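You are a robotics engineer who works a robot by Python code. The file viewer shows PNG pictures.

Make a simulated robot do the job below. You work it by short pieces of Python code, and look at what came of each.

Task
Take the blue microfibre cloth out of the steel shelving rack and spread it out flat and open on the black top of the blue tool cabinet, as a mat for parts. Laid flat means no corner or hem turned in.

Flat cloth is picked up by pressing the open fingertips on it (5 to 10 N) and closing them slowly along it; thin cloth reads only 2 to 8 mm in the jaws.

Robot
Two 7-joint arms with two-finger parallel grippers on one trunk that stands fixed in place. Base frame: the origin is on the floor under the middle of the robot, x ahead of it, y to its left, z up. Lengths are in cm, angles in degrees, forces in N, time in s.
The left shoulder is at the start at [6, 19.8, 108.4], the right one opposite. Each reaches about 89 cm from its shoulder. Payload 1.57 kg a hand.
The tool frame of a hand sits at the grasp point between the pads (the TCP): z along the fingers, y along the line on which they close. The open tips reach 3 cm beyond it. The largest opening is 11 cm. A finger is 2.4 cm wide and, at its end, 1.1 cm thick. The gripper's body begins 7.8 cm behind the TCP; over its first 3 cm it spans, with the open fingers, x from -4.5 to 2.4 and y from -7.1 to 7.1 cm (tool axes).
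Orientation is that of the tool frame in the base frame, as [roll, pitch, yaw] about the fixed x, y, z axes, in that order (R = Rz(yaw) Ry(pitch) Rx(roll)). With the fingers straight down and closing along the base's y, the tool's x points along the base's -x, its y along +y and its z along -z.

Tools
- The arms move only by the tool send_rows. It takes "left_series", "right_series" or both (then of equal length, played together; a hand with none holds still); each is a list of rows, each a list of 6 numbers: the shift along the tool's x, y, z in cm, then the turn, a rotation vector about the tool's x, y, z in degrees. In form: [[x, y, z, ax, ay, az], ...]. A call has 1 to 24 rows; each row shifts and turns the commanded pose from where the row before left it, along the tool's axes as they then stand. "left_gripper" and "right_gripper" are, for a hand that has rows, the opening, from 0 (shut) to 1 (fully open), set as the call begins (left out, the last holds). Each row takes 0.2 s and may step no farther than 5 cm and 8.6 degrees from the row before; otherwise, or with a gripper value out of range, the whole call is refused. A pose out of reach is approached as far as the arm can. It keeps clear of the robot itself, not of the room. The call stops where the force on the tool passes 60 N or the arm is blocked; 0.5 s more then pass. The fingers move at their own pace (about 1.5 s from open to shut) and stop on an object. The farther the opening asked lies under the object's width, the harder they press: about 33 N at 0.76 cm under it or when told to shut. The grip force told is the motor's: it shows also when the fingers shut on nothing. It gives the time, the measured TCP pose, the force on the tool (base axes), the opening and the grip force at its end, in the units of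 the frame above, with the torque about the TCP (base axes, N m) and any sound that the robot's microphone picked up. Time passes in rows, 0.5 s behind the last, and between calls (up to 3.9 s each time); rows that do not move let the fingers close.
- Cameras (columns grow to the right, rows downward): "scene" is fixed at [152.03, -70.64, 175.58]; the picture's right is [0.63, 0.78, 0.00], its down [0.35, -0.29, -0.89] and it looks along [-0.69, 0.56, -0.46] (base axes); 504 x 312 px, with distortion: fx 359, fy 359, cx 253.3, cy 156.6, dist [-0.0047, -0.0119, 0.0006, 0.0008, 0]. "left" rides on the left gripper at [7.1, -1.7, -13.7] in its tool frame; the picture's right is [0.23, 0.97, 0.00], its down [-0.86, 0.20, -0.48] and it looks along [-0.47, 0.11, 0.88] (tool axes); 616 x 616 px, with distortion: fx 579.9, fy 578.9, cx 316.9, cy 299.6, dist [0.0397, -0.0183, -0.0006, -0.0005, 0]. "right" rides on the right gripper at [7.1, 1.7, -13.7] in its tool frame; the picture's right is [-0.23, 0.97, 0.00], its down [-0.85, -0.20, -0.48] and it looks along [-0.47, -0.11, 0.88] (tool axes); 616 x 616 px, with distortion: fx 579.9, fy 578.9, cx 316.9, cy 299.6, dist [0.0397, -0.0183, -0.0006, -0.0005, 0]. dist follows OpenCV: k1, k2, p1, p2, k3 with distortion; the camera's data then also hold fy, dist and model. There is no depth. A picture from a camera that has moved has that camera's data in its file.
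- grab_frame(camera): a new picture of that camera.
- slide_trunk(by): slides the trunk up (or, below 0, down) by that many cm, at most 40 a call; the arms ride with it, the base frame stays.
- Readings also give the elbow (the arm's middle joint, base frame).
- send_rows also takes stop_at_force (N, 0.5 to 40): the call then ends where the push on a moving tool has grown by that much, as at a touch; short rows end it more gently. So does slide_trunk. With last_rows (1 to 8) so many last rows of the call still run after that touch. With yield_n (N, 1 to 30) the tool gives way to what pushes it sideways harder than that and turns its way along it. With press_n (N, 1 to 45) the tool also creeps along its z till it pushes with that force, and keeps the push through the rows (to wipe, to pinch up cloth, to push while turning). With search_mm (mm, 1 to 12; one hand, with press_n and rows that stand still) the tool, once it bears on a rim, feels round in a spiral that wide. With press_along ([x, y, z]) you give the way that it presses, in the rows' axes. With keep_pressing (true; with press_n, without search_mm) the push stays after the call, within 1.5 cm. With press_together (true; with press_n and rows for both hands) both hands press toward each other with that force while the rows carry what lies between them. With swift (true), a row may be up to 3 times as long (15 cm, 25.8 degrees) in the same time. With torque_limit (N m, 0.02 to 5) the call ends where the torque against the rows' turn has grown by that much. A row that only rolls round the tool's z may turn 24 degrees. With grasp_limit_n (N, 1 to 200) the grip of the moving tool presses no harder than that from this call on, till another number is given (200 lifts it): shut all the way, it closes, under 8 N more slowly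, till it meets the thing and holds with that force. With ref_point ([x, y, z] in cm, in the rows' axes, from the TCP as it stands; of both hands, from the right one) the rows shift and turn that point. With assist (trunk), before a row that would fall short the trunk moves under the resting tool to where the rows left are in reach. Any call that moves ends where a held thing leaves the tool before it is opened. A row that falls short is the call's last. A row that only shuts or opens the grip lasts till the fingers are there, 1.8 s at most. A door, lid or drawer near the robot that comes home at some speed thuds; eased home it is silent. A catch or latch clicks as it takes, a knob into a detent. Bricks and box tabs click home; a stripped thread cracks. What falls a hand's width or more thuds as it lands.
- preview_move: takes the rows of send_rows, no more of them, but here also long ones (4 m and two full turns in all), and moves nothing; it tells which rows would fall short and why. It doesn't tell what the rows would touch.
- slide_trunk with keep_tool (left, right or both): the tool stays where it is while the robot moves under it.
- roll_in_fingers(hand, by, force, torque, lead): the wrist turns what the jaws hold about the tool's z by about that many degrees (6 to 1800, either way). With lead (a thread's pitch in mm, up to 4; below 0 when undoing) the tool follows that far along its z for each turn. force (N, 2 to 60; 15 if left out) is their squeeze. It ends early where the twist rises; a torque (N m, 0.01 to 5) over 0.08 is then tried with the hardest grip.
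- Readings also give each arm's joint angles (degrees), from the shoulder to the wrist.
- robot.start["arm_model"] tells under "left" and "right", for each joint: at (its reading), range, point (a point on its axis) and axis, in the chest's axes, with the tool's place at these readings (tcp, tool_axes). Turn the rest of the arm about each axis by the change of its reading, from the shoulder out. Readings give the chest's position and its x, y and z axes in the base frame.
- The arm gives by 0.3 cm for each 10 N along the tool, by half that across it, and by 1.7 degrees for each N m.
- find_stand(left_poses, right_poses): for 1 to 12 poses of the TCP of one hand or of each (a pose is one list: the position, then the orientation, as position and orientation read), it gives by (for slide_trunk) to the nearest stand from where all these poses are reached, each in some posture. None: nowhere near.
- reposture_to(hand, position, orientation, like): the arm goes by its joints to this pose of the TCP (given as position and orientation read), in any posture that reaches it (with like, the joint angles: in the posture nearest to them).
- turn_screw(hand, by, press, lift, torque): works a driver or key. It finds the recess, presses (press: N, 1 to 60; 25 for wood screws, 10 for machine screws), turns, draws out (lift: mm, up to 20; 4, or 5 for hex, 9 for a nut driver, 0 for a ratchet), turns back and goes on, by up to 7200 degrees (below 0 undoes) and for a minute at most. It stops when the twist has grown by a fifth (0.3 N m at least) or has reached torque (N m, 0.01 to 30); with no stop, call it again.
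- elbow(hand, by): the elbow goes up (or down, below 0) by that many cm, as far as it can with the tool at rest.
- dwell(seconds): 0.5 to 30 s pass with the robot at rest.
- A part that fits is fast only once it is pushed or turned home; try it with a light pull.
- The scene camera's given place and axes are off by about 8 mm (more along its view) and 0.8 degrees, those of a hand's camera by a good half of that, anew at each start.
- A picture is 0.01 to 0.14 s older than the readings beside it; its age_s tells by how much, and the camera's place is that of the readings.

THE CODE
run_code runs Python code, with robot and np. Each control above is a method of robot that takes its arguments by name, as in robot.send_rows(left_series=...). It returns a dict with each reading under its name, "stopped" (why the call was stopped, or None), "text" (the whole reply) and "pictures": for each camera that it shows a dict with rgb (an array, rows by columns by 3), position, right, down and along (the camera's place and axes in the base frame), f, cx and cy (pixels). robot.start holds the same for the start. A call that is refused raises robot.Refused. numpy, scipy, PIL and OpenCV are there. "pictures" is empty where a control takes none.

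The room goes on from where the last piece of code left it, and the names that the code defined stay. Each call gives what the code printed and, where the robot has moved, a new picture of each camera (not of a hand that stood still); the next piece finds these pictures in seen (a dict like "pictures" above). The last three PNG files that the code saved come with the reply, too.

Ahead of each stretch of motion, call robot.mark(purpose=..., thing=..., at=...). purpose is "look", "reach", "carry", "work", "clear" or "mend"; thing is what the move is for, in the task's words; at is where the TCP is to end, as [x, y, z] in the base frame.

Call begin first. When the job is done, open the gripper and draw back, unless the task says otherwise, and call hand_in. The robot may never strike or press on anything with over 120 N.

Request:
begin()

```text
The code runs in /workdir/runs/start0.
t: 0.0
left_position: [54.95, 19.9, 108.44]
left_orientation: [-180.0, 0.0, -180.0]
left_ft_force: [-0.6, 0.1, -0.3]
left_wrist_torque: [0.02, 0.0, -0.01]
left_opening: 11.0
left_finger_force: 0.1
left_joint angles: [-33.8, 27.5, -34.3, 78.0, -5.1, 79.6, 3.4]
left_elbow: [21.06, 21.53, 135.2]
right_position: [43.41, -19.9, 108.57]
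right_orientation: [180.0, -0.2, -179.9]
right_ft_force: [0.5, 0.2, -0.8]
right_wrist_torque: [0.0, 0.03, 0.01]
right_opening: 10.99
right_finger_force: 0.2
right_joint angles: [-17.3, 3.1, -4.7, 105.9, -19.9, 76.4, 18.2]
right_elbow: [11.06, -29.24, 137.33]
trunk travel left (down, up): [-53.2, 5.8]
chest position: [0.17, -0.02, 108.25]
chest axes: [[1.0, 0.0, -0.0016], [0.0, 1.0, 0.0001], [0.0016, -0.0001, 1.0]]
at 0 s; pictures: scene, right, left
```

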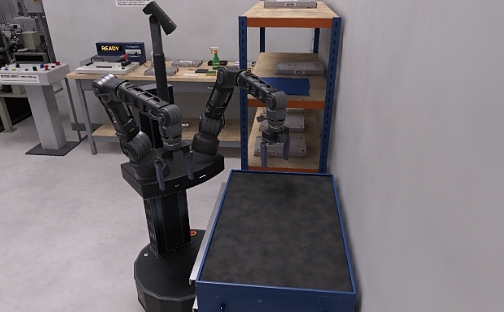

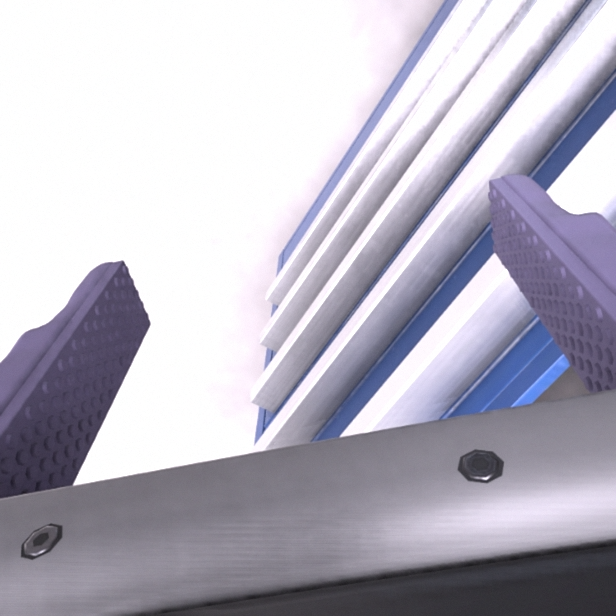

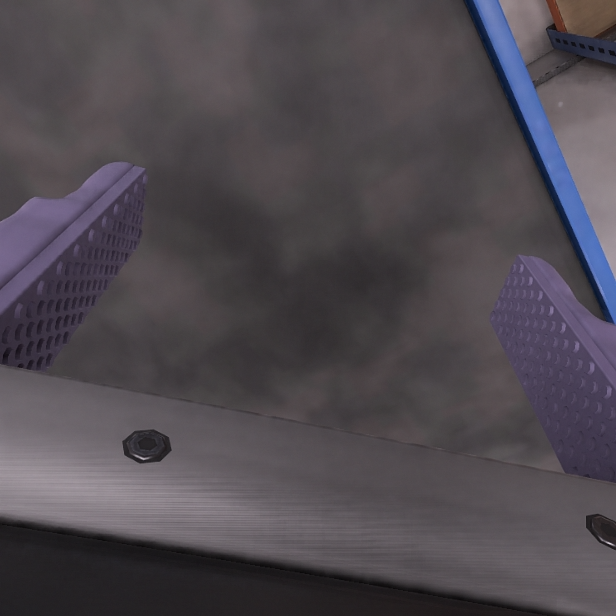

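```python
from PIL import Image
import cv2
st=robot.start
print(st.keys())
for k,v in st['pictures'].items():
    print(k,{a:b for a,b in v.items() if a!='rgb'})
print(st['arm_model'])
s=st['pictures']['scene']['rgb']
Image.fromarray(s).resize((504*3,312*3),Image.LANCZOS).save('s.png')
Image.fromarray(s[0:190,215:365]).resize((150*6,190*6),Image.LANCZOS).save('s2.png')
Image.fromarray(s[55:125,235:335]).resize((100*12,70*12),Image.BICUBIC).save('s3.png')
```

```text
dict_keys(['stopped', 'text', 't', 'left_position', 'left_orientation', 'left_ft_force', 'left_wrist_torque', 'left_opening', 'left_finger_force', 'left_joint angles', 'left_elbow', 'right_position', 'right_orientation', 'right_ft_force', 'right_wrist_torque', 'right_opening', 'right_finger_force', 'right_joint angles', 'right_elbow', 'trunk travel left (down, up)', 'chest position', 'chest axes', 'pictures', 'arm_model'])
scene {'position': array([152.03, -70.64, 175.58]), 'right': array([0.6313, 0.7755, 0.    ]), 'down': array([ 0.3543, -0.2885, -0.8895]), 'along': array([-0.6898,  0.5616, -0.4569]), 'f': 359.0, 'cx': 253.3, 'cy': 156.6, 'fy': 359.0, 'dist': array([-0.0047, -0.0119,  0.0006,  0.0008,  0.    ]), 'model': 'radial', 'age_s': 0.086}
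right {'position': array([ 36.25, -18.08, 122.38]), 'right': array([ 0.2263,  0.974 , -0.0015]), 'down': array([ 0.8559, -0.1981,  0.4775]), 'along': array([ 0.4649, -0.1094, -0.8786]), 'f': 579.9, 'cx': 316.9, 'cy': 299.6, 'fy': 578.9, 'dist': array([ 0.0397, -0.0183, -0.0006, -0.0005,  0.    ]), 'model': 'radial', 'age_s': 0.047}
left {'position': array([ 47.84,  18.27, 122.09]), 'right': array([-2.268e-01,  9.739e-01, -4.000e-04]), 'down': array([0.8554, 0.1994, 0.478 ]), 'along': array([ 0.4656,  0.1081, -0.8784]), 'f': 579.9, 'cx': 316.9, 'cy': 299.6, 'fy': 578.9, 'dist': array([ 0.0397, -0.0183, -0.0006, -0.0005,  0.    ]), 'model': 'radial', 'age_s': 0.047}
{'left': {'at': [-33.77, 27.47, -34.3, 77.98, -5.06, 79.62, 3.42], 'range': [[-129.0, 129.0], [-84.0, 118.0], [-147.0, 147.0], [2.0, 147.0], [-164.0, 164.0], [-81.0, 81.0], [-172.0, 172.0]], 'point': [[5.85, 14.36, -15.03], [5.83, 19.86, 0.03], [9.36, 20.44, 8.55], [20.93, 21.55, 27.07], [32.11, 21.2, 28.7], [54.49, 19.86, 24.67], [54.51, 19.86, 17.67]], 'axis': [[-0.0015, 0.343, 0.9393], [0.5564, 0.7808, -0.2843], [-0.3821, -0.0634, -0.922], [0.0437, 0.9953, -0.0866], [-0.9824, 0.0586, 0.1772], [0.0596, 0.9982, 0.0002], [-0.0029, 0.0, 1.0]], 'slides': [False, False, False, False, False, False, False], 'tcp': [54.56, 19.86, 0.36], 'tool_axes': [[-1.0, 0.0, -0.0029], [0.0, 1.0, 0.0], [0.0029, 0.0, -1.0]]}, 'right': {'at': [-17.31, 3.1, -4.71, 105.9, -19.88, 76.36, 18.23], 'range': [[-129.0, 129.0], [-84.0, 118.0], [-147.0, 147.0], [2.0, 147.0], [-164.0, 164.0], [-81.0, 81.0], [-172.0, 172.0]], 'point': [[5.85, -14.33, -15.02], [5.83, -19.83, 0.04], [6.29, -22.85, 8.76], [10.89, -29.1, 29.19], [21.93, -26.76, 29.99], [42.96, -19.83, 24.66], [42.98, -19.83, 17.66]], 'axis': [[0.0015, 0.3428, -0.9394], [-0.2981, 0.8969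, 0.3268], [0.0501, -0.3272, 0.9437], [-0.2187, 0.9183, 0.33], [0.9235, 0.304, -0.2339], [-0.3129, 0.9498, -0.0007], [0.0021, -0.0001, -1.0]], 'slides': [False, False, False, False, False, False, False], 'tcp': [43.01, -19.83, 0.36], 'tool_axes': [[-1.0, 0.0, -0.0021], [0.0, 1.0, -0.0001], [0.0021, -0.0001, -1.0]]}}
at 0 s; pictures: s.png, s2.png, s3.png
```

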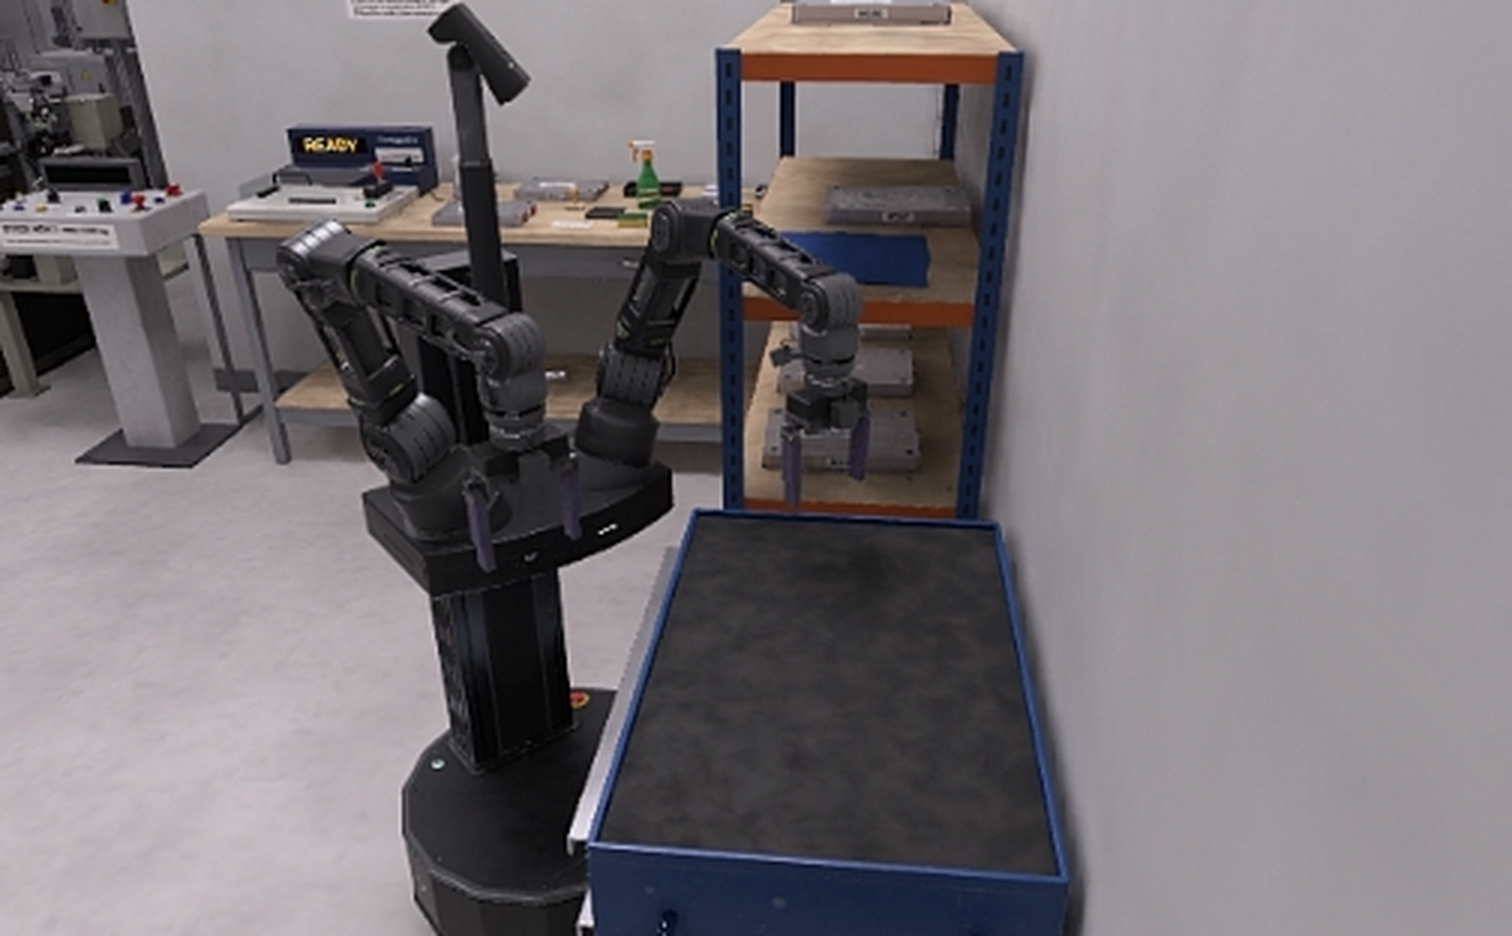

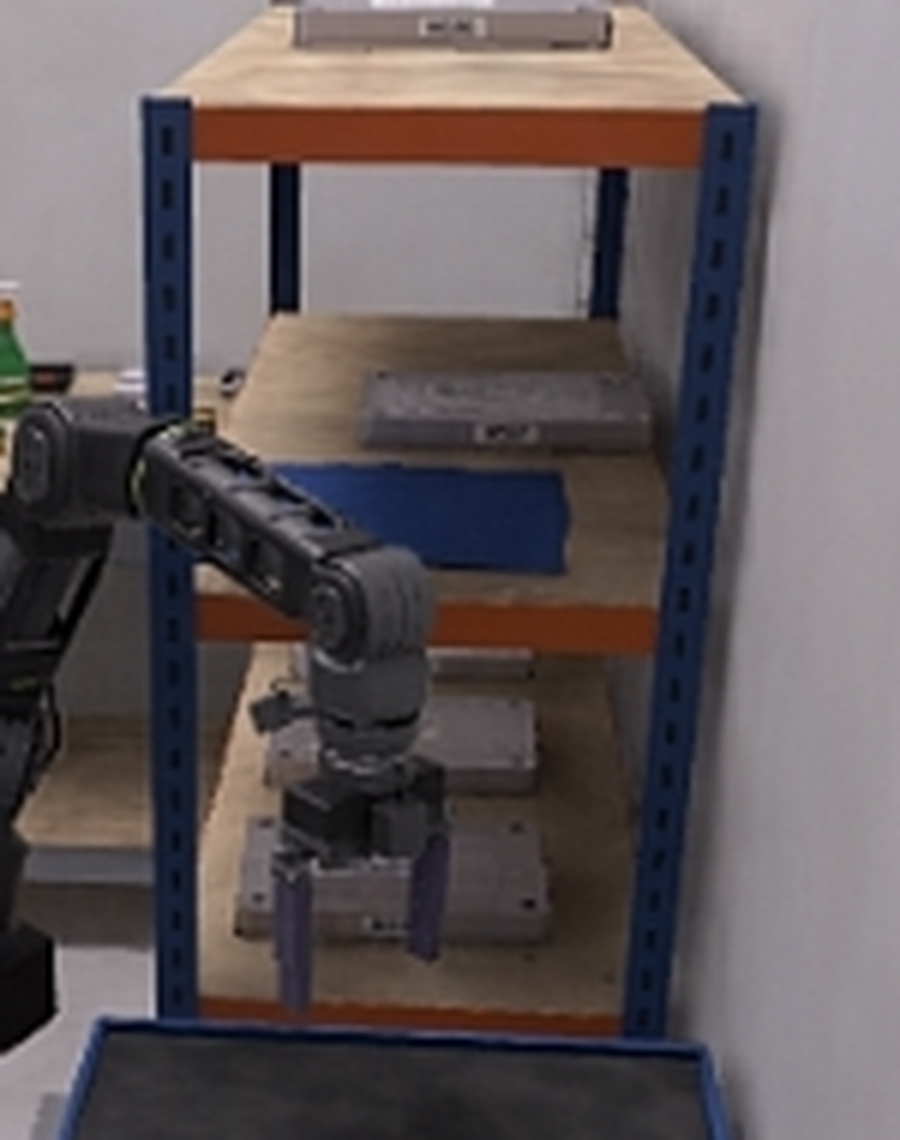

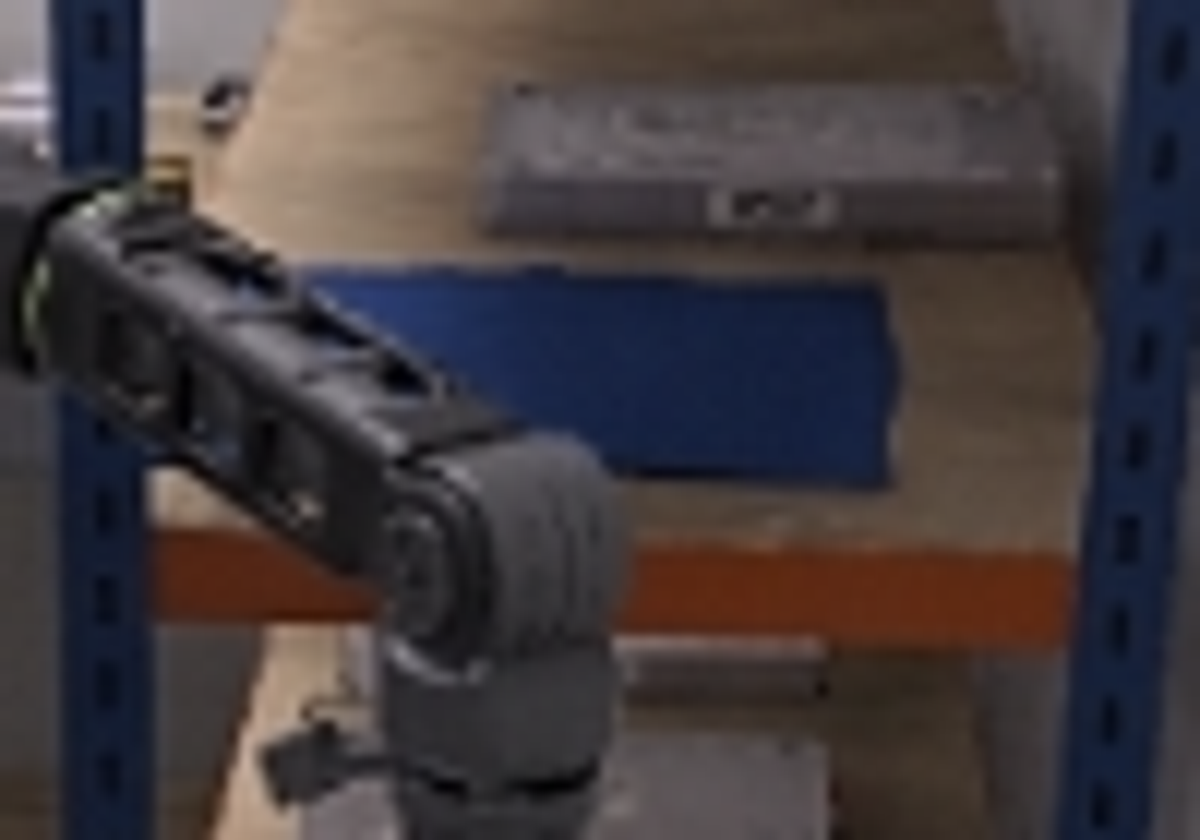

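```python
from scipy.spatial.transform import Rotation as Rot
np.set_printoptions(precision=2,suppress=True,linewidth=160)
def ray(p,u,v):
    K=np.array([[p['f'],0,p['cx']],[0,p.get('fy',p['f']),p['cy']],[0,0,1]])
    x,y=cv2.undistortPoints(np.array([[[u,v]]],float),K,np.array(p['dist'],float))[0,0]
    d=x*np.array(p['right'])+y*np.array(p['down'])+np.array(p['along'])
    return np.array(p['position'],float),d/np.linalg.norm(d)
def onz(p,u,v,z):
    o,d=ray(p,u,v); return o+d*(z-o[2])/d[2]
def proj(p,P):
    P=np.atleast_2d(np.array(P,float))-p['position']
    Q=np.stack([P@p['right'],P@p['down'],P@p['along']],1)
    K=np.array([[p['f'],0,p['cx']],[0,p.get('fy',p['f']),p['cy']],[0,0,1]])
    return cv2.projectPoints(Q,np.zeros(3),np.zeros(3),K,np.array(p['dist'],float))[0][:,0]
def tri(*obs):
    A=np.zeros((3,3));b=np.zeros(3);R=[]
    for p,u,v in obs:
        o,d=ray(p,u,v);M=np.eye(3)-np.outer(d,d);A+=M;b+=M@o;R.append((o,M))
    X=np.linalg.solve(A,b);return X,[float(np.linalg.norm(M@(X-o))) for o,M in R]
S=st['pictures']['scene'];L0=st['pictures']['left'];R0=st['pictures']['right']
cor=[(694/3,509/3),(1000/3,522/3),(1069/3,878/3),(588/3,845/3)]
for z in (70,75,80,85,90,95):
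    c=[onz(S,u-.5,v-.5,z) for u,v in cor]
    print(z,np.array(c)[:,:2].ravel(),[round(np.linalg.norm(c[i]-c[(i+1)%4]),1) for i in range(4)])
    a=onz(L0,497,0,z);b=onz(L0,616,250,z)
    e=c[1]-c[0];e/=np.linalg.norm(e);n=np.array([-e[1],e[0],0])
    print('    left cam outer rim',a,b,(a-c[0])@n,(b-c[0])@n, np.degrees(np.arctan2(e[1],e[0])))
Image.fromarray(L0['rgb'][0:200,416:616]).resize((1000,1000),Image.BICUBIC).save('l.png')
```

```text
70 [ -3.06  38.17  39.13  81.73 102.01  19.12  59.84 -24.26] [np.float64(60.6), np.float64(88.7), np.float64(60.5), np.float64(88.6)]
    left cam outer rim [45.93 32.43 70.  ] [63.55 51.66 70.  ] -39.183879378780645 -38.45901777764143 45.915248952742886
75 [  4.28  33.02  44.48  74.52 104.38  14.87  64.21 -26.45] [np.float64(57.8), np.float64(84.5), np.float64(57.6), np.float64(84.4)]
    left cam outer rim [46.11 31.07 75.  ] [62.04 48.46 75.  ] -31.400468491703176 -30.745184698313924 45.91524895274286
80 [ 11.63  27.86  49.82  67.3  106.75  10.62  68.57 -28.65] [np.float64(54.9), np.float64(80.3), np.float64(54.8), np.float64(80.2)]
    left cam outer rim [46.29 29.71 80.  ] [60.53 45.25 80.  ] -23.617057604625725 -23.031351618986452 45.91524895274287
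85 [ 18.97  22.71  55.17  60.08 109.12   6.37  72.94 -30.85] [np.float64(52.0), np.float64(76.1), np.float64(51.9), np.float64(76.0)]
    left cam outer rim [46.48 28.35 85.  ] [59.02 42.05 85.  ] -15.83364671754825 -15.317518539658948 45.91524895274287
90 [ 26.32  17.56  60.52  52.87 111.49   2.12  77.3  -33.04] [np.float64(49.2), np.float64(71.9), np.float64(49.0), np.float64(71.8)]
    left cam outer rim [46.66 26.99 90.  ] [57.52 38.84 90.  ] -8.050235830470777 -7.603685460331453 45.915248952742886
95 [ 33.66  12.4   65.86  45.65 113.86  -2.13  81.67 -35.24] [np.float64(46.3), np.float64(67.7), np.float64(46.2), np.float64(67.6)]
    left cam outer rim [46.84 25.63 95.  ] [56.01 35.64 95.  ] -0.2668249433933008 0.11014761899604884 45.915248952742886
at 0 s; pictures: l.png
```

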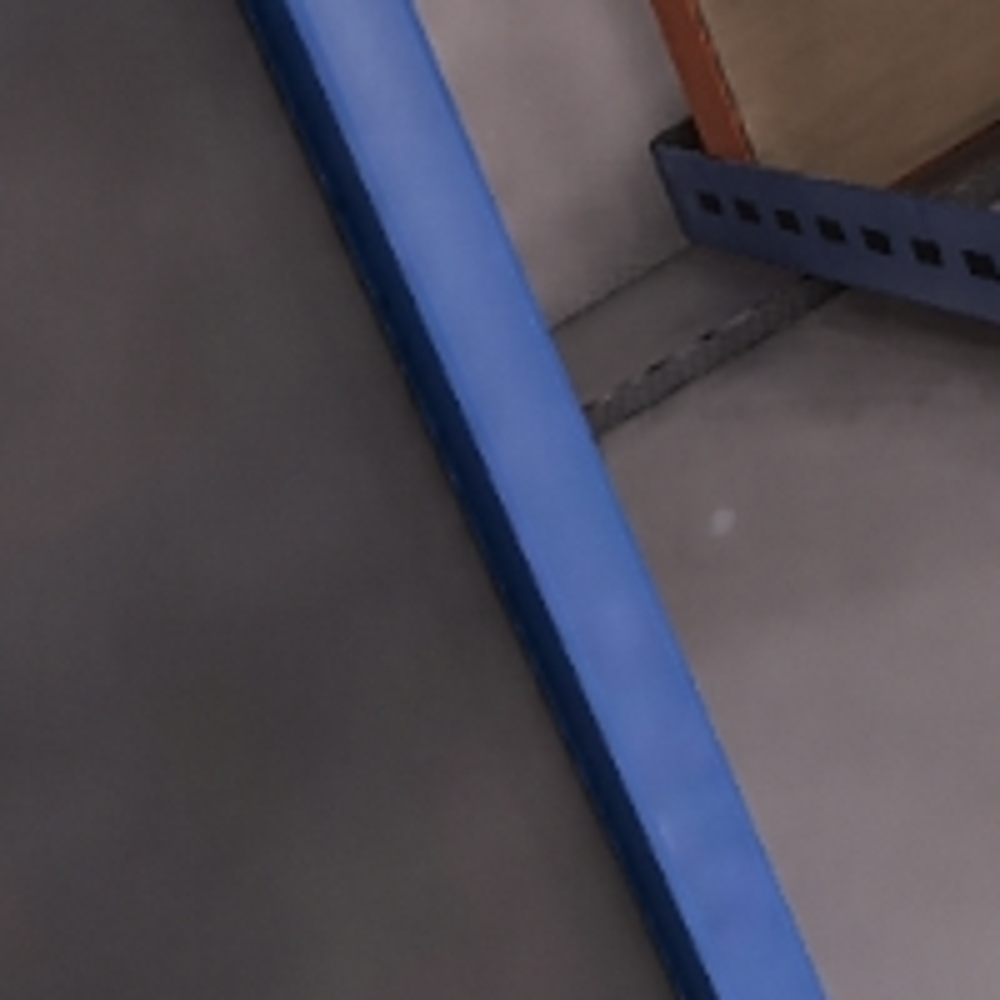

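```python
th=np.radians(45.9)
E=np.array([np.cos(th),np.sin(th),0]);N=np.array([-np.sin(th),np.cos(th),0]);Z=np.array([0,0,1.])
def room(P):P=np.array(P);return np.stack([P@E,P@N,P@Z],-1)
def base(e,n,z):return e*E+n*N+z*Z
print('cab',room([onz(S,u-.5,v-.5,95) for u,v in cor]))
print('foot',room(onz(L0,416+655/5-.5,148/5-.5,0)),room(onz(L0,416+692/5-.5,243/5-.5,0)),room(onz(L0,416+692/5-.5,120/5-.5,0)))
print('shoulder',room([6,19.8,108.4]),room([6,-19.8,108.4]),'cam',room(S['position']))
def onn(p,u,v,n):
    o,d=ray(p,u,v); return o+d*(n-o@N)/(d@N)
def s2(u,v):return 215+u/6-.5,v/6-.5
def s3(u,v):return 235+u/12-.5,55+v/12-.5
for n in (15,20,25,30,35):
    print(n)
    for nm,uv in dict(topL=s2(143,98),topR=s2(757,105),beamtop=s2(450,108),beambot=s2(450,164),midtopL=s3(155,530),midtopR=s3(1075,556),midbot=s3(1070,648),lowtop=s2(400,1008),inL=s2(197,1000),inR=s2(625,1020),outR=s2(665,1030),outL=s2(157,1010)).items():
        print('  ',nm,room(onn(S,*uv,n)))
```

```text
cab [[ 32.33 -15.54  95.  ]
 [ 78.62 -15.53  95.  ]
 [ 77.7  -83.25  95.  ]
 [ 31.53 -83.17  95.  ]]
foot [76.72 10.49  0.  ] [80.61 10.43  0.  ] [76.58 12.    0.  ]
shoulder [ 18.39   9.47 108.4 ] [-10.04 -18.09 108.4 ] cam [  55.07 -158.34  175.58]
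15
   topL [ 33.2   15.   158.03]
   topR [ 79.14  15.   157.94]
   beamtop [ 56.44  15.   157.51]
   beambot [ 56.62  15.   153.51]
   midtopL [ 37.08  15.   118.91]
   midtopR [ 75.28  15.   118.87]
   midbot [ 75.43  15.   114.87]
   lowtop [55.42 15.   80.16]
   inL [36.75 15.   80.11]
   inR [75.82 15.   79.9 ]
   outR [79.49 15.   79.03]
   outL [33.01 15.   78.88]
20
   topL [ 32.57  20.   157.52]
   topR [ 79.83  20.   157.44]
   beamtop [ 56.48  20.   156.99]
   beambot [ 56.66  20.   152.87]
   midtopL [ 36.56  20.   117.28]
   midtopR [ 75.86  20.   117.23]
   midbot [ 76.02  20.   113.12]
   lowtop [55.43 20.   77.41]
   inL [36.22 20.   77.36]
   inR [76.42 20.   77.14]
   outR [80.2  20.   76.25]
   outL [32.38 20.   76.09]
25
   topL [ 31.94  25.   157.01]
   topR [ 80.53  25.   156.93]
   beamtop [ 56.52  25.   156.47]
   beambot [ 56.71  25.   152.24]
   midtopL [ 36.04  25.   115.64]
   midtopR [ 76.45  25.   115.6 ]
   midbot [ 76.6   25.   111.37]
   lowtop [55.44 25.   74.66]
   inL [35.69 25.   74.61]
   inR [77.02 25.   74.38]
   outR [80.9  25.   73.46]
   outL [31.74 25.   73.3 ]
30
   topL [ 31.31  30.   156.51]
   topR [ 81.22  30.   156.42]
   beamtop [ 56.55  30.   155.95]
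   beambot [ 56.75  30.   151.6 ]
   midtopL [ 35.52  30.   114.01]
   midtopR [ 77.03  30.   113.96]
   midbot [ 77.19  30.   109.62]
   lowtop [55.45 30.   71.91]
   inL [35.16 30.   71.85]
   inR [77.62 30.   71.62]
   outR [81.6  30.   70.68]
   outL [31.11 30.   70.51]
35
   topL [ 30.67  35.   156.  ]
   topR [ 81.91  35.   155.91]
   beamtop [ 56.59  35.   155.43]
   beambot [ 56.8   35.   150.96]
   midtopL [ 35.01  35.   112.37]
   midtopR [ 77.61  35.   112.32]
   midbot [ 77.78  35.   107.87]
   lowtop [55.46 35.   69.15]
   inL [34.63 35.   69.1 ]
   inR [78.22 35.   68.86]
   outR [82.31 35.   67.89]
   outL [30.47 35.   67.72]
at 0 s; pictures: none, as the robot has not moved
```

```python
for n in (10.5,12):
    print(n)
    for nm,uv in dict(topL=s2(143,98),topR=s2(757,105),beambot=s2(450,164),midtopL=s3(155,530),midtopR=s3(1075,556),midbot=s3(1070,648),lowtop=s2(400,1008)).items():
        print('  ',nm,room(onn(S,*uv,n)))
for z in (119.5,120.4):
  print(z)
  for nm,uv in dict(nearR=s3(890,490),nearMid=s3(620,478),farR=s3(882,287),farL=s3(300,266),boxL=s3(485,234),boxR=s3(1057,248),shelfFarL=s2(272,315),shelfFarR=s2(617,320),shelfL=s3(205,195)).items():
    print('  ',nm,room(onz(S,*uv,z)))
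print(robot.preview_move.__doc__)
import inspect
print([m for m in dir(robot) if not m.startswith('_')])
```

```text
10.5
   topL [ 33.77  10.5  158.48]
   topR [ 78.51  10.5  158.4 ]
   beambot [ 56.58  10.5  154.08]
   midtopL [ 37.55  10.5  120.38]
   midtopR [ 74.76  10.5  120.34]
   midbot [ 74.9   10.5  116.45]
   lowtop [55.41 10.5  82.64]
12
   topL [ 33.58  12.   158.33]
   topR [ 78.72  12.   158.25]
   beambot [ 56.59  12.   153.89]
   midtopL [ 37.39  12.   119.89]
   midtopR [ 74.93  12.   119.85]
   midbot [ 75.08  12.   115.92]
   lowtop [55.41 12.   81.82]
119.5
   nearR [ 67.97  21.32 119.5 ]
   nearMid [ 56.48  22.02 119.5 ]
   farR [ 69.24  54.53 119.5 ]
   farL [ 40.26  56.06 119.5 ]
   boxL [ 49.32  63.26 119.5 ]
   boxR [ 78.52  62.95 119.5 ]
   shelfFarL [ 35.15 131.47 119.5 ]
   shelfFarR [ 80.25 132.07 119.5 ]
   shelfL [ 34.16  70.26 119.5 ]
120.4
   nearR [ 67.77  18.44 120.4 ]
   nearMid [ 56.46  19.13 120.4 ]
   farR [ 69.02  51.11 120.4 ]
   farL [ 40.5   52.62 120.4 ]
   boxL [ 49.42  59.7  120.4 ]
   boxR [ 78.14  59.4  120.4 ]
   shelfFarL [ 35.47 126.82 120.4 ]
   shelfFarR [ 79.85 127.41 120.4 ]
   shelfL [ 34.5   66.59 120.4 ]
None
['Refused', 'start']
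at 0 s; pictures: none, as the robot has not moved
```

```python
from scipy.optimize import least_squares
AM=st['arm_model']
state=dict(st)
def chestT(r=None):
    r=r or state
    return np.array(r['chest position'],float),np.array(r['chest axes'],float).T
def fk(hand,q,chest=None):
    m=AM[hand];c,Rc=chest or chestT()
    R=np.eye(3);t=np.zeros(3);pts=[]
    for i in range(7):
        p=np.array(m['point'][i]);a=np.array(m['axis'][i]);a=a/np.linalg.norm(a)
        pts.append(R@p+t)
        Ri=Rot.from_rotvec(a*np.radians(q[i]-m['at'][i])).as_matrix()
        t=R@(p-Ri@p)+t;R=R@Ri
    tcp=R@np.array(m['tcp'])+t;Rt=R@np.array(m['tool_axes']).T
    return Rc@tcp+c,Rc@Rt,np.array(pts)@Rc.T+c
def Rof(o):return Rot.from_euler('xyz',o,degrees=True).as_matrix()
def eul(R):return Rot.from_matrix(R).as_euler('xyz',degrees=True)
R_down=np.diag([-1.,1,-1])
def Rh(az,tilt,roll=0):
    return Rot.from_euler('z',az,degrees=True).as_matrix()@Rot.from_euler('y',-tilt,degrees=True).as_matrix()@R_down@Rot.from_euler('z',roll,degrees=True).as_matrix()
def ik(hand,P,R,q0,chest=None,w=0.02,elbow=None):
    rg=np.array(AM[hand]['range'])
    def f(q):
        p,Rt,pts=fk(hand,q,chest)
        r=[p-P,Rot.from_matrix(Rt@R.T).as_rotvec()*30,w*np.radians(q-q0)]
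        if elbow is not None:r.append(0.02*(pts[3]-elbow))
        return np.concatenate(r)
    s=least_squares(f,np.clip(q0,rg[:,0]+1.1,rg[:,1]-1.1),bounds=(rg[:,0]+1,rg[:,1]-1))
    return s.x,np.linalg.norm(s.fun[:6])
def boxd(P,lo,hi):
    d=np.maximum(np.maximum(np.array(lo)-P,P-np.array(hi)),0);return np.linalg.norm(d,axis=-1)
OB=dict(postL=([33.5,10.3,0],[37.7,14.7,159]),postR=([74.6,10.3,0],[79,14.7,159]),top=([33.5,10.3,153.8],[79,128,159]),shelf=([33.5,10.3,116.3],[79,128,120.4]),wall=([81,-200,0],[100,200,300]),cab=([31.5,-83.3,0],[78.7,-15.5,95]))
def clear(hand,q,chest=None):
    p,R,pts=fk(hand,q,chest);out={}
    segs=dict(upper=(pts[1],pts[3],5.5),fore=(pts[3],pts[5],5),wrist=(pts[5],p-11*R[:,2],5),body=(p+R@[-1,-5,-9.5],p+R@[-1,5,-9.5],3.5),cam=(p+R@[7.1,-1.7*(1 if hand=='left' else -1),-13.7],p+R@[6,0,-17],3))
    for k,(a,b,r) in segs.items():
        P=room(np.linspace(a,b,25))
        ds={o:boxd(P,*bx).min()-r for o,bx in OB.items()}
        o=min(ds,key=ds.get);out[k]=(o,round(float(ds[o]),1))
    return out
def pose(h,r=None):
    r=r or state
    return np.array(r[h+'_position'],float),Rof(r[h+'_orientation'])
def torows(P0,R0,poses):
    rows=[]
    for P,R in poses:
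        rows.append([float(x) for x in np.r_[R0.T@(P-P0),np.degrees(Rot.from_matrix(R0.T@R).as_rotvec())]]);P0,R0=P,R
    return rows
qL=np.array(st['left_joint angles'])
print(fk('left',qL)[0],fk('left',qL)[2][3])
c0,Rc=chestT()
for dz in (0,5.5):
  ch=(c0+[0,0,dz],Rc)
  for az,t in ((90,40),(105,40),(105,50),(115,45)):
    R=Rh(az,t);P=base(64.5,22,120.4)-3*R[:,2]+[0,0,.7]
    for el in (None,base(26,-12,134)):
        q,e=ik('left',P,R,qL,ch,elbow=el)
        print(dz,az,t,q.round(0),round(e,2),room(fk('left',q,ch)[2][3]).round(0),clear('left',q,ch))
R=Rh(105,42);P=base(58,2,130)
r=robot.preview_move(left_series=torows(*pose('left'),[(P,R)]))
print(r['text'],r.keys())
```

```text
[ 54.73  19.82 108.5 ] [ 21.15  21.51 135.29]
0 90 40 [  2. -20. -16.  98. -62.  80.  71.] 0.0 [ 21.  22. 136.] {'upper': ('postL', 8.2), 'fore': ('postL', -4.1), 'wrist': ('shelf', 6.4), 'body': ('shelf', 7.4), 'cam': ('shelf', 6.0)}
0 90 40 [128. -51.  42.  98.  25.  59.  11.] 0.0 [ 24.  -7. 134.] {'upper': ('postL', 9.1), 'fore': ('postL', 2.7), 'wrist': ('shelf', 6.4), 'body': ('shelf', 7.4), 'cam': ('shelf', 6.0)}
0 105 40 [ 55. -13.  25.  91. -51.  80.  78.] 0.0 [ 23.  15. 138.] {'upper': ('postL', 5.0), 'fore': ('postL', -5.0), 'wrist': ('shelf', 6.4), 'body': ('postR', 6.0), 'cam': ('shelf', 6.4)}
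0 105 40 [128. -45.  51.  91.   7.  64.  39.] 0.0 [ 25.  -5. 135.] {'upper': ('postL', 8.6), 'fore': ('postL', 4.5), 'wrist': ('shelf', 6.4), 'body': ('postR', 6.0), 'cam': ('shelf', 6.4)}
0 105 50 [ 42. -13.  19. 100. -64.  80.  89.] 0.0 [ 22.  16. 138.] {'upper': ('postL', 5.8), 'fore': ('postL', -5.0), 'wrist': ('shelf', 4.7), 'body': ('shelf', 6.0), 'cam': ('shelf', 4.2)}
0 105 50 [128. -55.  50. 100.   8.  54.  40.] 0.0 [ 23.  -9. 132.] {'upper': ('postL', 9.3), 'fore': ('postL', 7.2), 'wrist': ('shelf', 4.7), 'body': ('shelf', 6.0), 'cam': ('shelf', 4.2)}
0 115 45 [ -48.   47. -123.   89.   -1.   67.   54.] 0.0 [ 26.  -6. 134.] {'upper': ('postL', 8.4), 'fore': ('postL', 7.0), 'wrist': ('shelf', 5.6), 'body': ('postR', 4.8), 'cam': ('shelf', 5.8)}
0 115 45 [ -42.   54. -126.   89.   10.   67.   46.] 0.0 [ 28.  -9. 132.] {'upper': ('postL', 8.3), 'fore': ('postL', 8.5), 'wrist': ('shelf', 5.6), 'body': ('postR', 4.8), 'cam': ('shelf', 5.8)}
5.5 90 40 [ -3. -22. -23. 108. -66.  75.  78.] 0.0 [ 21.  24. 141.] {'upper': ('postL', 8.3), 'fore': ('postL', -3.5), 'wrist': ('shelf', 6.4), 'body': ('shelf', 7.4), 'cam': ('shelf', 6.0)}
5.5 90 40 [128. -53.  46. 108.  28.  51.  11.] 0.0 [ 24.  -8. 139.] {'upper': ('postL', 9.2), 'fore': ('postL', 3.1), 'wrist': ('shelf', 6.4), 'body': ('shelf', 7.4), 'cam': ('shelf', 6.0)}
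5.5 105 40 [ 11. -12. -13. 101. -61.  80.  89.] 0.0 [ 24.  19. 143.] {'upper': ('postL', 4.9), 'fore': ('postL', -5.0), 'wrist': ('shelf', 6.4), 'body': ('postR', 6.0), 'cam': ('shelf', 6.4)}
5.5 105 40 [128. -48.  54. 101.   8.  56.  41.] 0.01 [ 25.  -6. 140.] {'upper': ('postL', 8.8), 'fore': ('postL', 5.0), 'wrist': ('shelf', 6.4), 'body': ('postR', 6.0), 'cam': ('shelf', 6.4)}
5.5 105 50 [ 13. -12.  -8. 108. -72.  80.  98.] 0.0 [ 24.  19. 143.] {'upper': ('postL', 5.1), 'fore': ('postL', -5.0), 'wrist': ('shelf', 4.7), 'body': ('shelf', 6.0), 'cam': ('shelf', 4.2)}
5.5 105 50 [128. -57.  54. 108.   8.  47.  44.] 0.0 [ 23. -10. 137.] {'upper': ('postL', 9.3), 'fore': ('postL', 7.5), 'wrist': ('shelf', 4.7), 'body': ('shelf', 6.0), 'cam': ('shelf', 4.2)}
5.5 115 45 [ 74.  -9.  45.  98. -58.  80.  96.] 0.0 [ 26.  14. 144.] {'upper': ('postL', 2.5), 'fore': ('postL', -5.0), 'wrist': ('shelf', 5.6), 'body': ('postR', 4.8), 'cam': ('shelf', 5.8)}
5.5 115 45 [128. -44.  62.  98.  -9.  59.  64.] 0.01 [ 25.  -5. 140.] {'upper': ('postL', 8.5), 'fore': ('postL', 6.4), 'wrist': ('shelf', 5.6), 'body': ('postR', 4.8), 'cam': ('shelf', 5.8)}
left hand would fall short: row 1 (row 1: joint 6 at its end (1 is at the shoulder); short by 11.9 cm and 37.0 degrees; the last pose is in reach with the trunk moved by 5.0 cm; with assist the robot looks for a place from which the rows are in reach) dict_keys(['stopped', 'text', 'left hand would fall short', 'pictures'])
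at 0 s; pictures: scene
```

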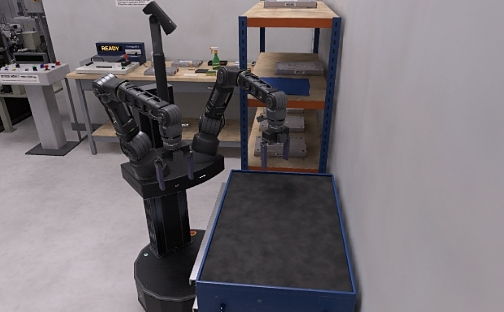

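```python
def mind(c):return min(v[1] for v in c.values())
qs=np.array([-45,52,-125,89,5,67,50.])
for dz in (0,5.5):
  ch=(c0+[0,0,dz],Rc)
  for az,t in ((95,40),(105,35),(105,40),(112,40),(105,45)):
    R=Rh(az,t);P=base(64.5,22,120.4)-3*R[:,2]+[0,0,.7]
    for el in (base(26,-4,138),base(28,-10,134),base(30,-15,128)):
        q,e=ik('left',P,R,qs,ch,elbow=el)
        c=clear('left',q,ch)
        print(dz,az,t,q.round(0),round(e,2),fk('left',q,ch)[2][3].round(0),c['fore'],c['upper'],c['wrist'])
```

```text
0 95 40 [ -58.   45. -134.   96.   11.   59.   27.] 0.0 [ 19.  13. 136.] ('postL', 2.5) ('postL', 9.2) ('shelf', 6.4)
0 95 40 [ -44.   56. -137.   96.   31.   64.   12.] 0.0 [ 25.  13. 132.] ('postL', 4.8) ('postL', 8.7) ('shelf', 6.4)
0 95 40 [ -32.   64. -143.   96.   47.   72.    2.] 0.0 [ 30.  14. 127.] ('postL', 6.5) ('postL', 8.0) ('shelf', 6.4)
0 105 35 [ -51.   41. -127.   86.    7.   70.   38.] 0.0 [ 20.  16. 136.] ('postL', 3.2) ('postL', 7.9) ('top', 5.5)
0 105 35 [ -39.   51. -132.   86.   25.   73.   26.] 0.0 [ 25.  16. 132.] ('top', 5.5) ('postL', 7.7) ('top', 5.5)
0 105 35 [ -28.   60. -139.   86.   41.   79.   16.] 0.0 [ 29.  17. 128.] ('top', 5.5) ('postL', 7.1) ('top', 5.5)
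0 105 40 [ -55.   43. -128.   91.    2.   64.   43.] 0.0 [ 19.  15. 136.] ('postL', 3.9) ('postL', 8.7) ('shelf', 6.4)
0 105 40 [ -43.   54. -133.   91.   22.   67.   28.] 0.0 [ 25.  14. 132.] ('postL', 6.5) ('postL', 8.4) ('shelf', 6.4)
0 105 40 [ -31.   63. -139.   91.   39.   73.   17.] 0.0 [ 30.  14. 128.] ('top', 7.3) ('postL', 7.8) ('shelf', 6.4)
0 112 40 [ -52.   41. -123.   87.   -3.   69.   52.] 0.0 [ 20.  16. 136.] ('postL', 4.5) ('postL', 8.0) ('shelf', 6.4)
0 112 40 [ -41.   52. -129.   87.   16.   70.   38.] 0.0 [ 25.  15. 132.] ('postL', 7.3) ('postL', 8.0) ('shelf', 6.4)
0 112 40 [ -30.   62. -136.   87.   34.   76.   27.] 0.0 [ 30.  15. 128.] ('top', 7.6) ('postL', 7.5) ('shelf', 6.4)
0 105 45 [ -59.   44. -127.   96.   -4.   59.   48.] 0.0 [ 19.  13. 136.] ('postL', 4.5) ('postL', 9.1) ('shelf', 5.6)
0 105 45 [ -46.   56. -132.   96.   18.   61.   32.] 0.0 [ 25.  12. 132.] ('postL', 7.1) ('postL', 8.9) ('shelf', 5.6)
0 105 45 [ -34.   66. -139.   96.   37.   67.   18.] 0.0 [ 30.  12. 127.] ('postL', 8.9) ('postL', 8.3) ('shelf', 5.6)
5.5 95 40 [ -54.   50. -131.  106.   18.   51.   24.] 0.0 [ 21.  12. 140.] ('postL', 3.5) ('postL', 9.2) ('shelf', 6.4)
5.5 95 40 [ -41.   62. -135.  106.   40.   59.    7.] 0.0 [ 27.  11. 135.] ('postL', 5.7) ('postL', 8.7) ('shelf', 6.4)
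5.5 95 40 [ -29.   72. -141.  106.   56.   69.   -3.] 0.0 [ 32.  13. 129.] ('top', 6.9) ('postL', 8.0) ('shelf', 6.4)
5.5 105 35 [ -48.   46. -126.   96.   13.   61.   36.] 0.0 [ 22.  15. 140.] ('postL', 4.4) ('postL', 8.3) ('top', 5.5)
5.5 105 35 [ -36.   58. -131.   96.   33.   67.   22.] 0.0 [ 28.  14. 135.] ('top', 5.5) ('postL', 8.0) ('top', 5.5)
5.5 105 35 [ -25.   68. -138.   96.   49.   76.   11.] 0.0 [ 32.  16. 130.] ('top', 5.5) ('postL', 7.3) ('top', 5.5)
5.5 105 40 [ -52.   48. -126.  101.    7.   56.   41.] 0.0 [ 21.  13. 140.] ('postL', 5.0) ('postL', 8.8) ('shelf', 6.4)
5.5 105 40 [ -40.   61. -131.  101.   30.   61.   24.] 0.0 [ 27.  12. 135.] ('top', 7.2) ('postL', 8.5) ('shelf', 6.4)
5.5 105 40 [ -28.   71. -138.  101.   48.   70.   12.] 0.0 [ 32.  14. 129.] ('top', 7.3) ('postL', 7.9) ('shelf', 6.4)
5.5 112 40 [ -49.   46. -121.   96.    2.   61.   52.] 0.0 [ 22.  15. 140.] ('postL', 5.8) ('postL', 8.4) ('shelf', 6.4)
5.5 112 40 [ -38.   59. -128.   96.   24.   64.   35.] 0.0 [ 28.  13. 135.] ('top', 7.6) ('postL', 8.2) ('shelf', 6.4)
5.5 112 40 [ -27.   70. -135.   96.   43.   72.   23.] 0.0 [ 32.  14. 129.] ('top', 7.6) ('postL', 7.7) ('shelf', 6.4)
5.5 105 45 [ -56.   49. -125.  105.    1.   51.   48.] 0.0 [ 21.  12. 140.] ('postL', 5.5) ('postL', 9.2) ('shelf', 5.6)
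5.5 105 45 [ -43.   62. -130.  105.   27.   55.   28.] 0.0 [ 27.  11. 135.] ('postL', 8.1) ('postL', 8.9) ('shelf', 5.6)
5.5 105 45 [ -31.   74. -137.  105.   47.   64.   14.] 0.0 [ 32.  12. 128.] ('top', 9.2) ('postL', 8.4) ('shelf', 5.6)
at 0 s; pictures: none, as the robot has not moved
```

```python
Rg=Rh(105,40)
for dz in (0,5.5):
  ch=(c0+[0,0,dz],Rc)
  for Pp in (base(58,5,129),base(59,8,128)):
    for el in (base(24,-12,134+dz/2),base(26,-16,130+dz/2)):
        q,e=ik('left',Pp,Rg,qs,ch,elbow=el)
        print(dz,room(Pp),q.round(0),round(e,2),fk('left',q,ch)[2][3].round(0),mind(clear('left',q,ch)))
ch=(c0,Rc)
Pp=base(58,5,129)
qp,e=ik('left',Pp,Rg,qs,ch,elbow=base(25,-14,132))
P0=fk('left',qL,ch)[0]
for s in np.linspace(0,1,11):
    q=qL+(qp-qL)*s;p,R,pts=fk('left',q,ch)
    u=(Pp-P0)/np.linalg.norm(Pp-P0);dev=np.linalg.norm((p-P0)-((p-P0)@u)*u)
    c=clear('left',q,ch);k=min(c,key=lambda k:c[k][1])
    print(round(s,1),room(p).round(0),'dev',round(dev,1),'elbow',pts[3].round(0),k,c[k])
print(qp,Pp,eul(Rg))
```

```text
0 [ 58.   5. 129.] [ -68.   53. -126.   86.    0.   80.   54.] 1.6 [ 17.   8. 134.] 9.6
0 [ 58.   5. 129.] [ -68.   53. -126.   86.    0.   80.   54.] 1.6 [ 17.   8. 134.] 9.6
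0 [ 59.   8. 128.] [ -64.   51. -126.   85.    1.   80.   51.] 0.16 [ 18.   9. 135.] 9.6
0 [ 59.   8. 128.] [ -64.   52. -127.   85.    2.   80.   50.] 0.17 [ 19.   9. 134.] 9.6
5.5 [ 58.   5. 129.] [ -58.   66. -130.   93.   18.   79.   44.] 0.0 [ 23.   5. 135.] 9.6
5.5 [ 58.   5. 129.] [ -55.   69. -132.   93.   22.   80.   41.] 0.01 [ 24.   4. 134.] 9.6
5.5 [ 59.   8. 128.] [ -56.   65. -131.   96.   19.   75.   41.] 0.0 [ 23.   6. 135.] 9.6
5.5 [ 59.   8. 128.] [ -46.   74. -138.   96.   33.   80.   30.] 0.0 [ 28.   6. 131.] 9.5
0.0 [ 52. -26. 109.] dev 0.0 elbow [ 21.  22. 135.] upper ('postL', 4.7)
0.1 [ 55. -23. 107.] dev 3.3 elbow [ 22.  20. 135.] upper ('postL', 5.6)
0.2 [ 57. -19. 107.] dev 5.9 elbow [ 22.  19. 135.] upper ('postL', 6.3)
0.3 [ 58. -16. 107.] dev 7.9 elbow [ 22.  18. 135.] upper ('postL', 7.0)
0.4 [ 60. -13. 108.] dev 9.2 elbow [ 22.  16. 135.] upper ('postL', 7.7)
0.5 [ 61. -10. 110.] dev 9.6 elbow [ 22.  15. 135.] upper ('postL', 8.3)
0.6 [ 62.  -6. 113.] dev 9.3 elbow [ 21.  14. 135.] upper ('postL', 8.8)
0.7 [ 62.  -3. 116.] dev 8.2 elbow [ 20.  12. 135.] upper ('postL', 9.2)
0.8 [ 61.  -0. 120.] dev 6.4 elbow [ 20.  11. 135.] upper ('postL', 9.5)
0.9 [ 60.   3. 124.] dev 3.8 elbow [ 19.   9. 135.] upper ('postL', 9.6)
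1.0 [ 58.   6. 128.] dev 0.9 elbow [ 17.   8. 134.] upper ('postL', 9.6)
[ -68.06   52.61 -125.56   86.21    0.19   80.     54.29] [ 36.77  45.13 129.  ] [180.  40. -75.]
at 0 s; pictures: none, as the robot has not moved
```

```python
def upd(r,show=True):
    global state
    state={**state,**{k:v for k,v in r.items() if k!='pictures'}}
    if show:print(r['text'])
    return r
ch=(c0+[0,0,5.5],Rc)
Rp=Rh(105,44);Pp=base(58,5,129)
qp,e=ik('left',Pp,Rp,qs,ch,elbow=base(26,-15,134));print(qp,e,fk('left',qp,ch)[2][3])
robot.mark(purpose='reach',thing='blue microfibre cloth',at=[float(x) for x in Pp])
upd(robot.slide_trunk(by=5.5),False)
r=upd(robot.reposture_to(hand='left',position=[float(x) for x in Pp],orientation=[float(x) for x in eul(Rp)],like=[float(x) for x in qp]))
print(clear('left',np.array(state['left_joint angles'])))
```

```text
[ -52.35   75.1  -135.49   94.86   26.46   78.98   37.08] 0.0034240905017171243 [ 25.77   3.2  130.93]
t: 4.8
left_position: [36.83, 45.11, 128.92]
left_orientation: [179.8, 44.0, -75.2]
left_ft_force: [0.0, 0.1, 0.0]
left_wrist_torque: [-0.02, 0.02, -0.04]
left_opening: 11.0
left_finger_force: 0.0
left_joint angles: [-53.6, 74.1, -134.5, 95.1, 24.8, 78.3, 38.2]
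left_elbow: [25.24, 3.25, 131.64]
right_position: [43.38, -19.88, 113.99]
right_orientation: [180.0, -0.2, -179.9]
right_ft_force: [-0.1, 0.2, -0.1]
right_wrist_torque: [0.05, 0.01, 0.0]
right_opening: 10.99
right_finger_force: 0.1
right_joint angles: [-15.9, 3.2, -3.3, 105.8, -19.9, 76.4, 18.2]
right_elbow: [10.71, -29.01, 143.05]
trunk travel left (down, up): [-58.7, 0.3]
chest position: [0.21, -0.06, 113.84]
chest axes: [[1.0, 0.0, -0.0014], [0.0, 1.0, 0.0003], [0.0014, -0.0003, 1.0]]
{'upper': ('postL', 9.6), 'fore': ('top', 16.1), 'wrist': ('top', 14.9), 'body': ('postL', 11.6), 'cam': ('postL', 19.6)}
at 5 s; pictures: scene, right, left
```

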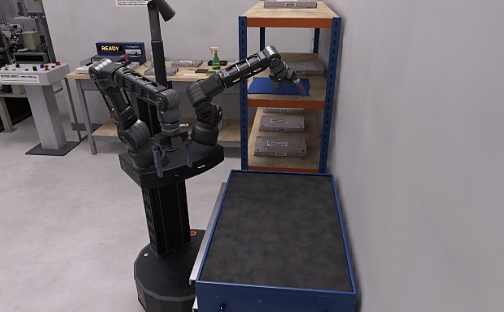

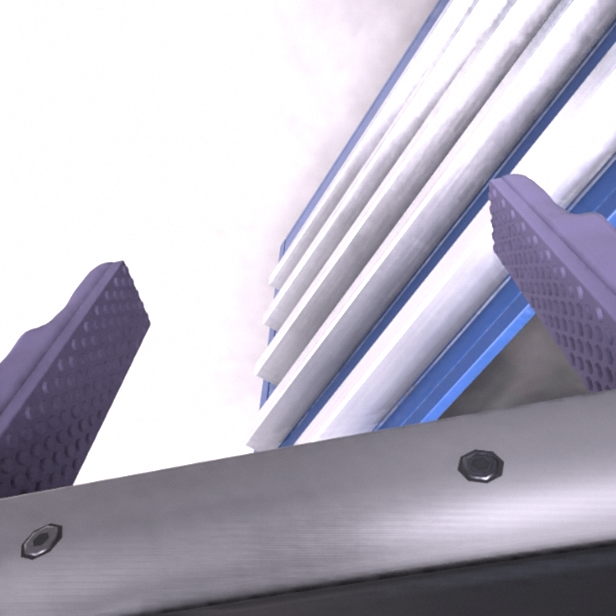

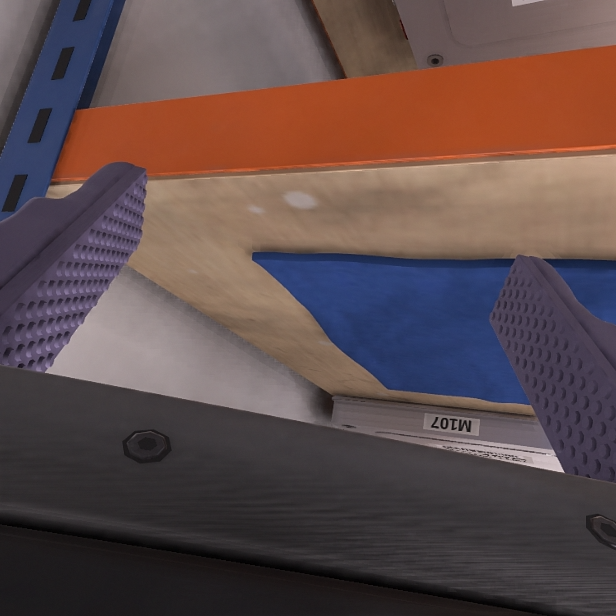

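```python
L1=seen['left'];S1=seen['scene']
def crop(p,x0,y0,x1,y1,k,name,gamma=1.0,rot=False):
    a=p['rgb'][y0:y1,x0:x1]
    if gamma!=1:a=(255*(a/255.)**gamma).astype(np.uint8)
    im=Image.fromarray(a).resize(((x1-x0)*k,(y1-y0)*k),Image.BICUBIC)
    if rot:im=im.rotate(180)
    im.save(name)
def avg(cam,n=6):
    ps=[robot.grab_frame(camera=cam)['pictures'][cam] for i in range(n)]
    p=dict(ps[-1]);p['rgb']=np.mean([q['rgb'] for q in ps],0).round().astype(np.uint8);return p
S1=avg('scene')
crop(S1,235,55,335,125,12,'s3.png',0.8)
crop(L1,220,220,420,420,5,'l.png',0.8)
```

```text
at 5 s; pictures: s3.png, l.png
```

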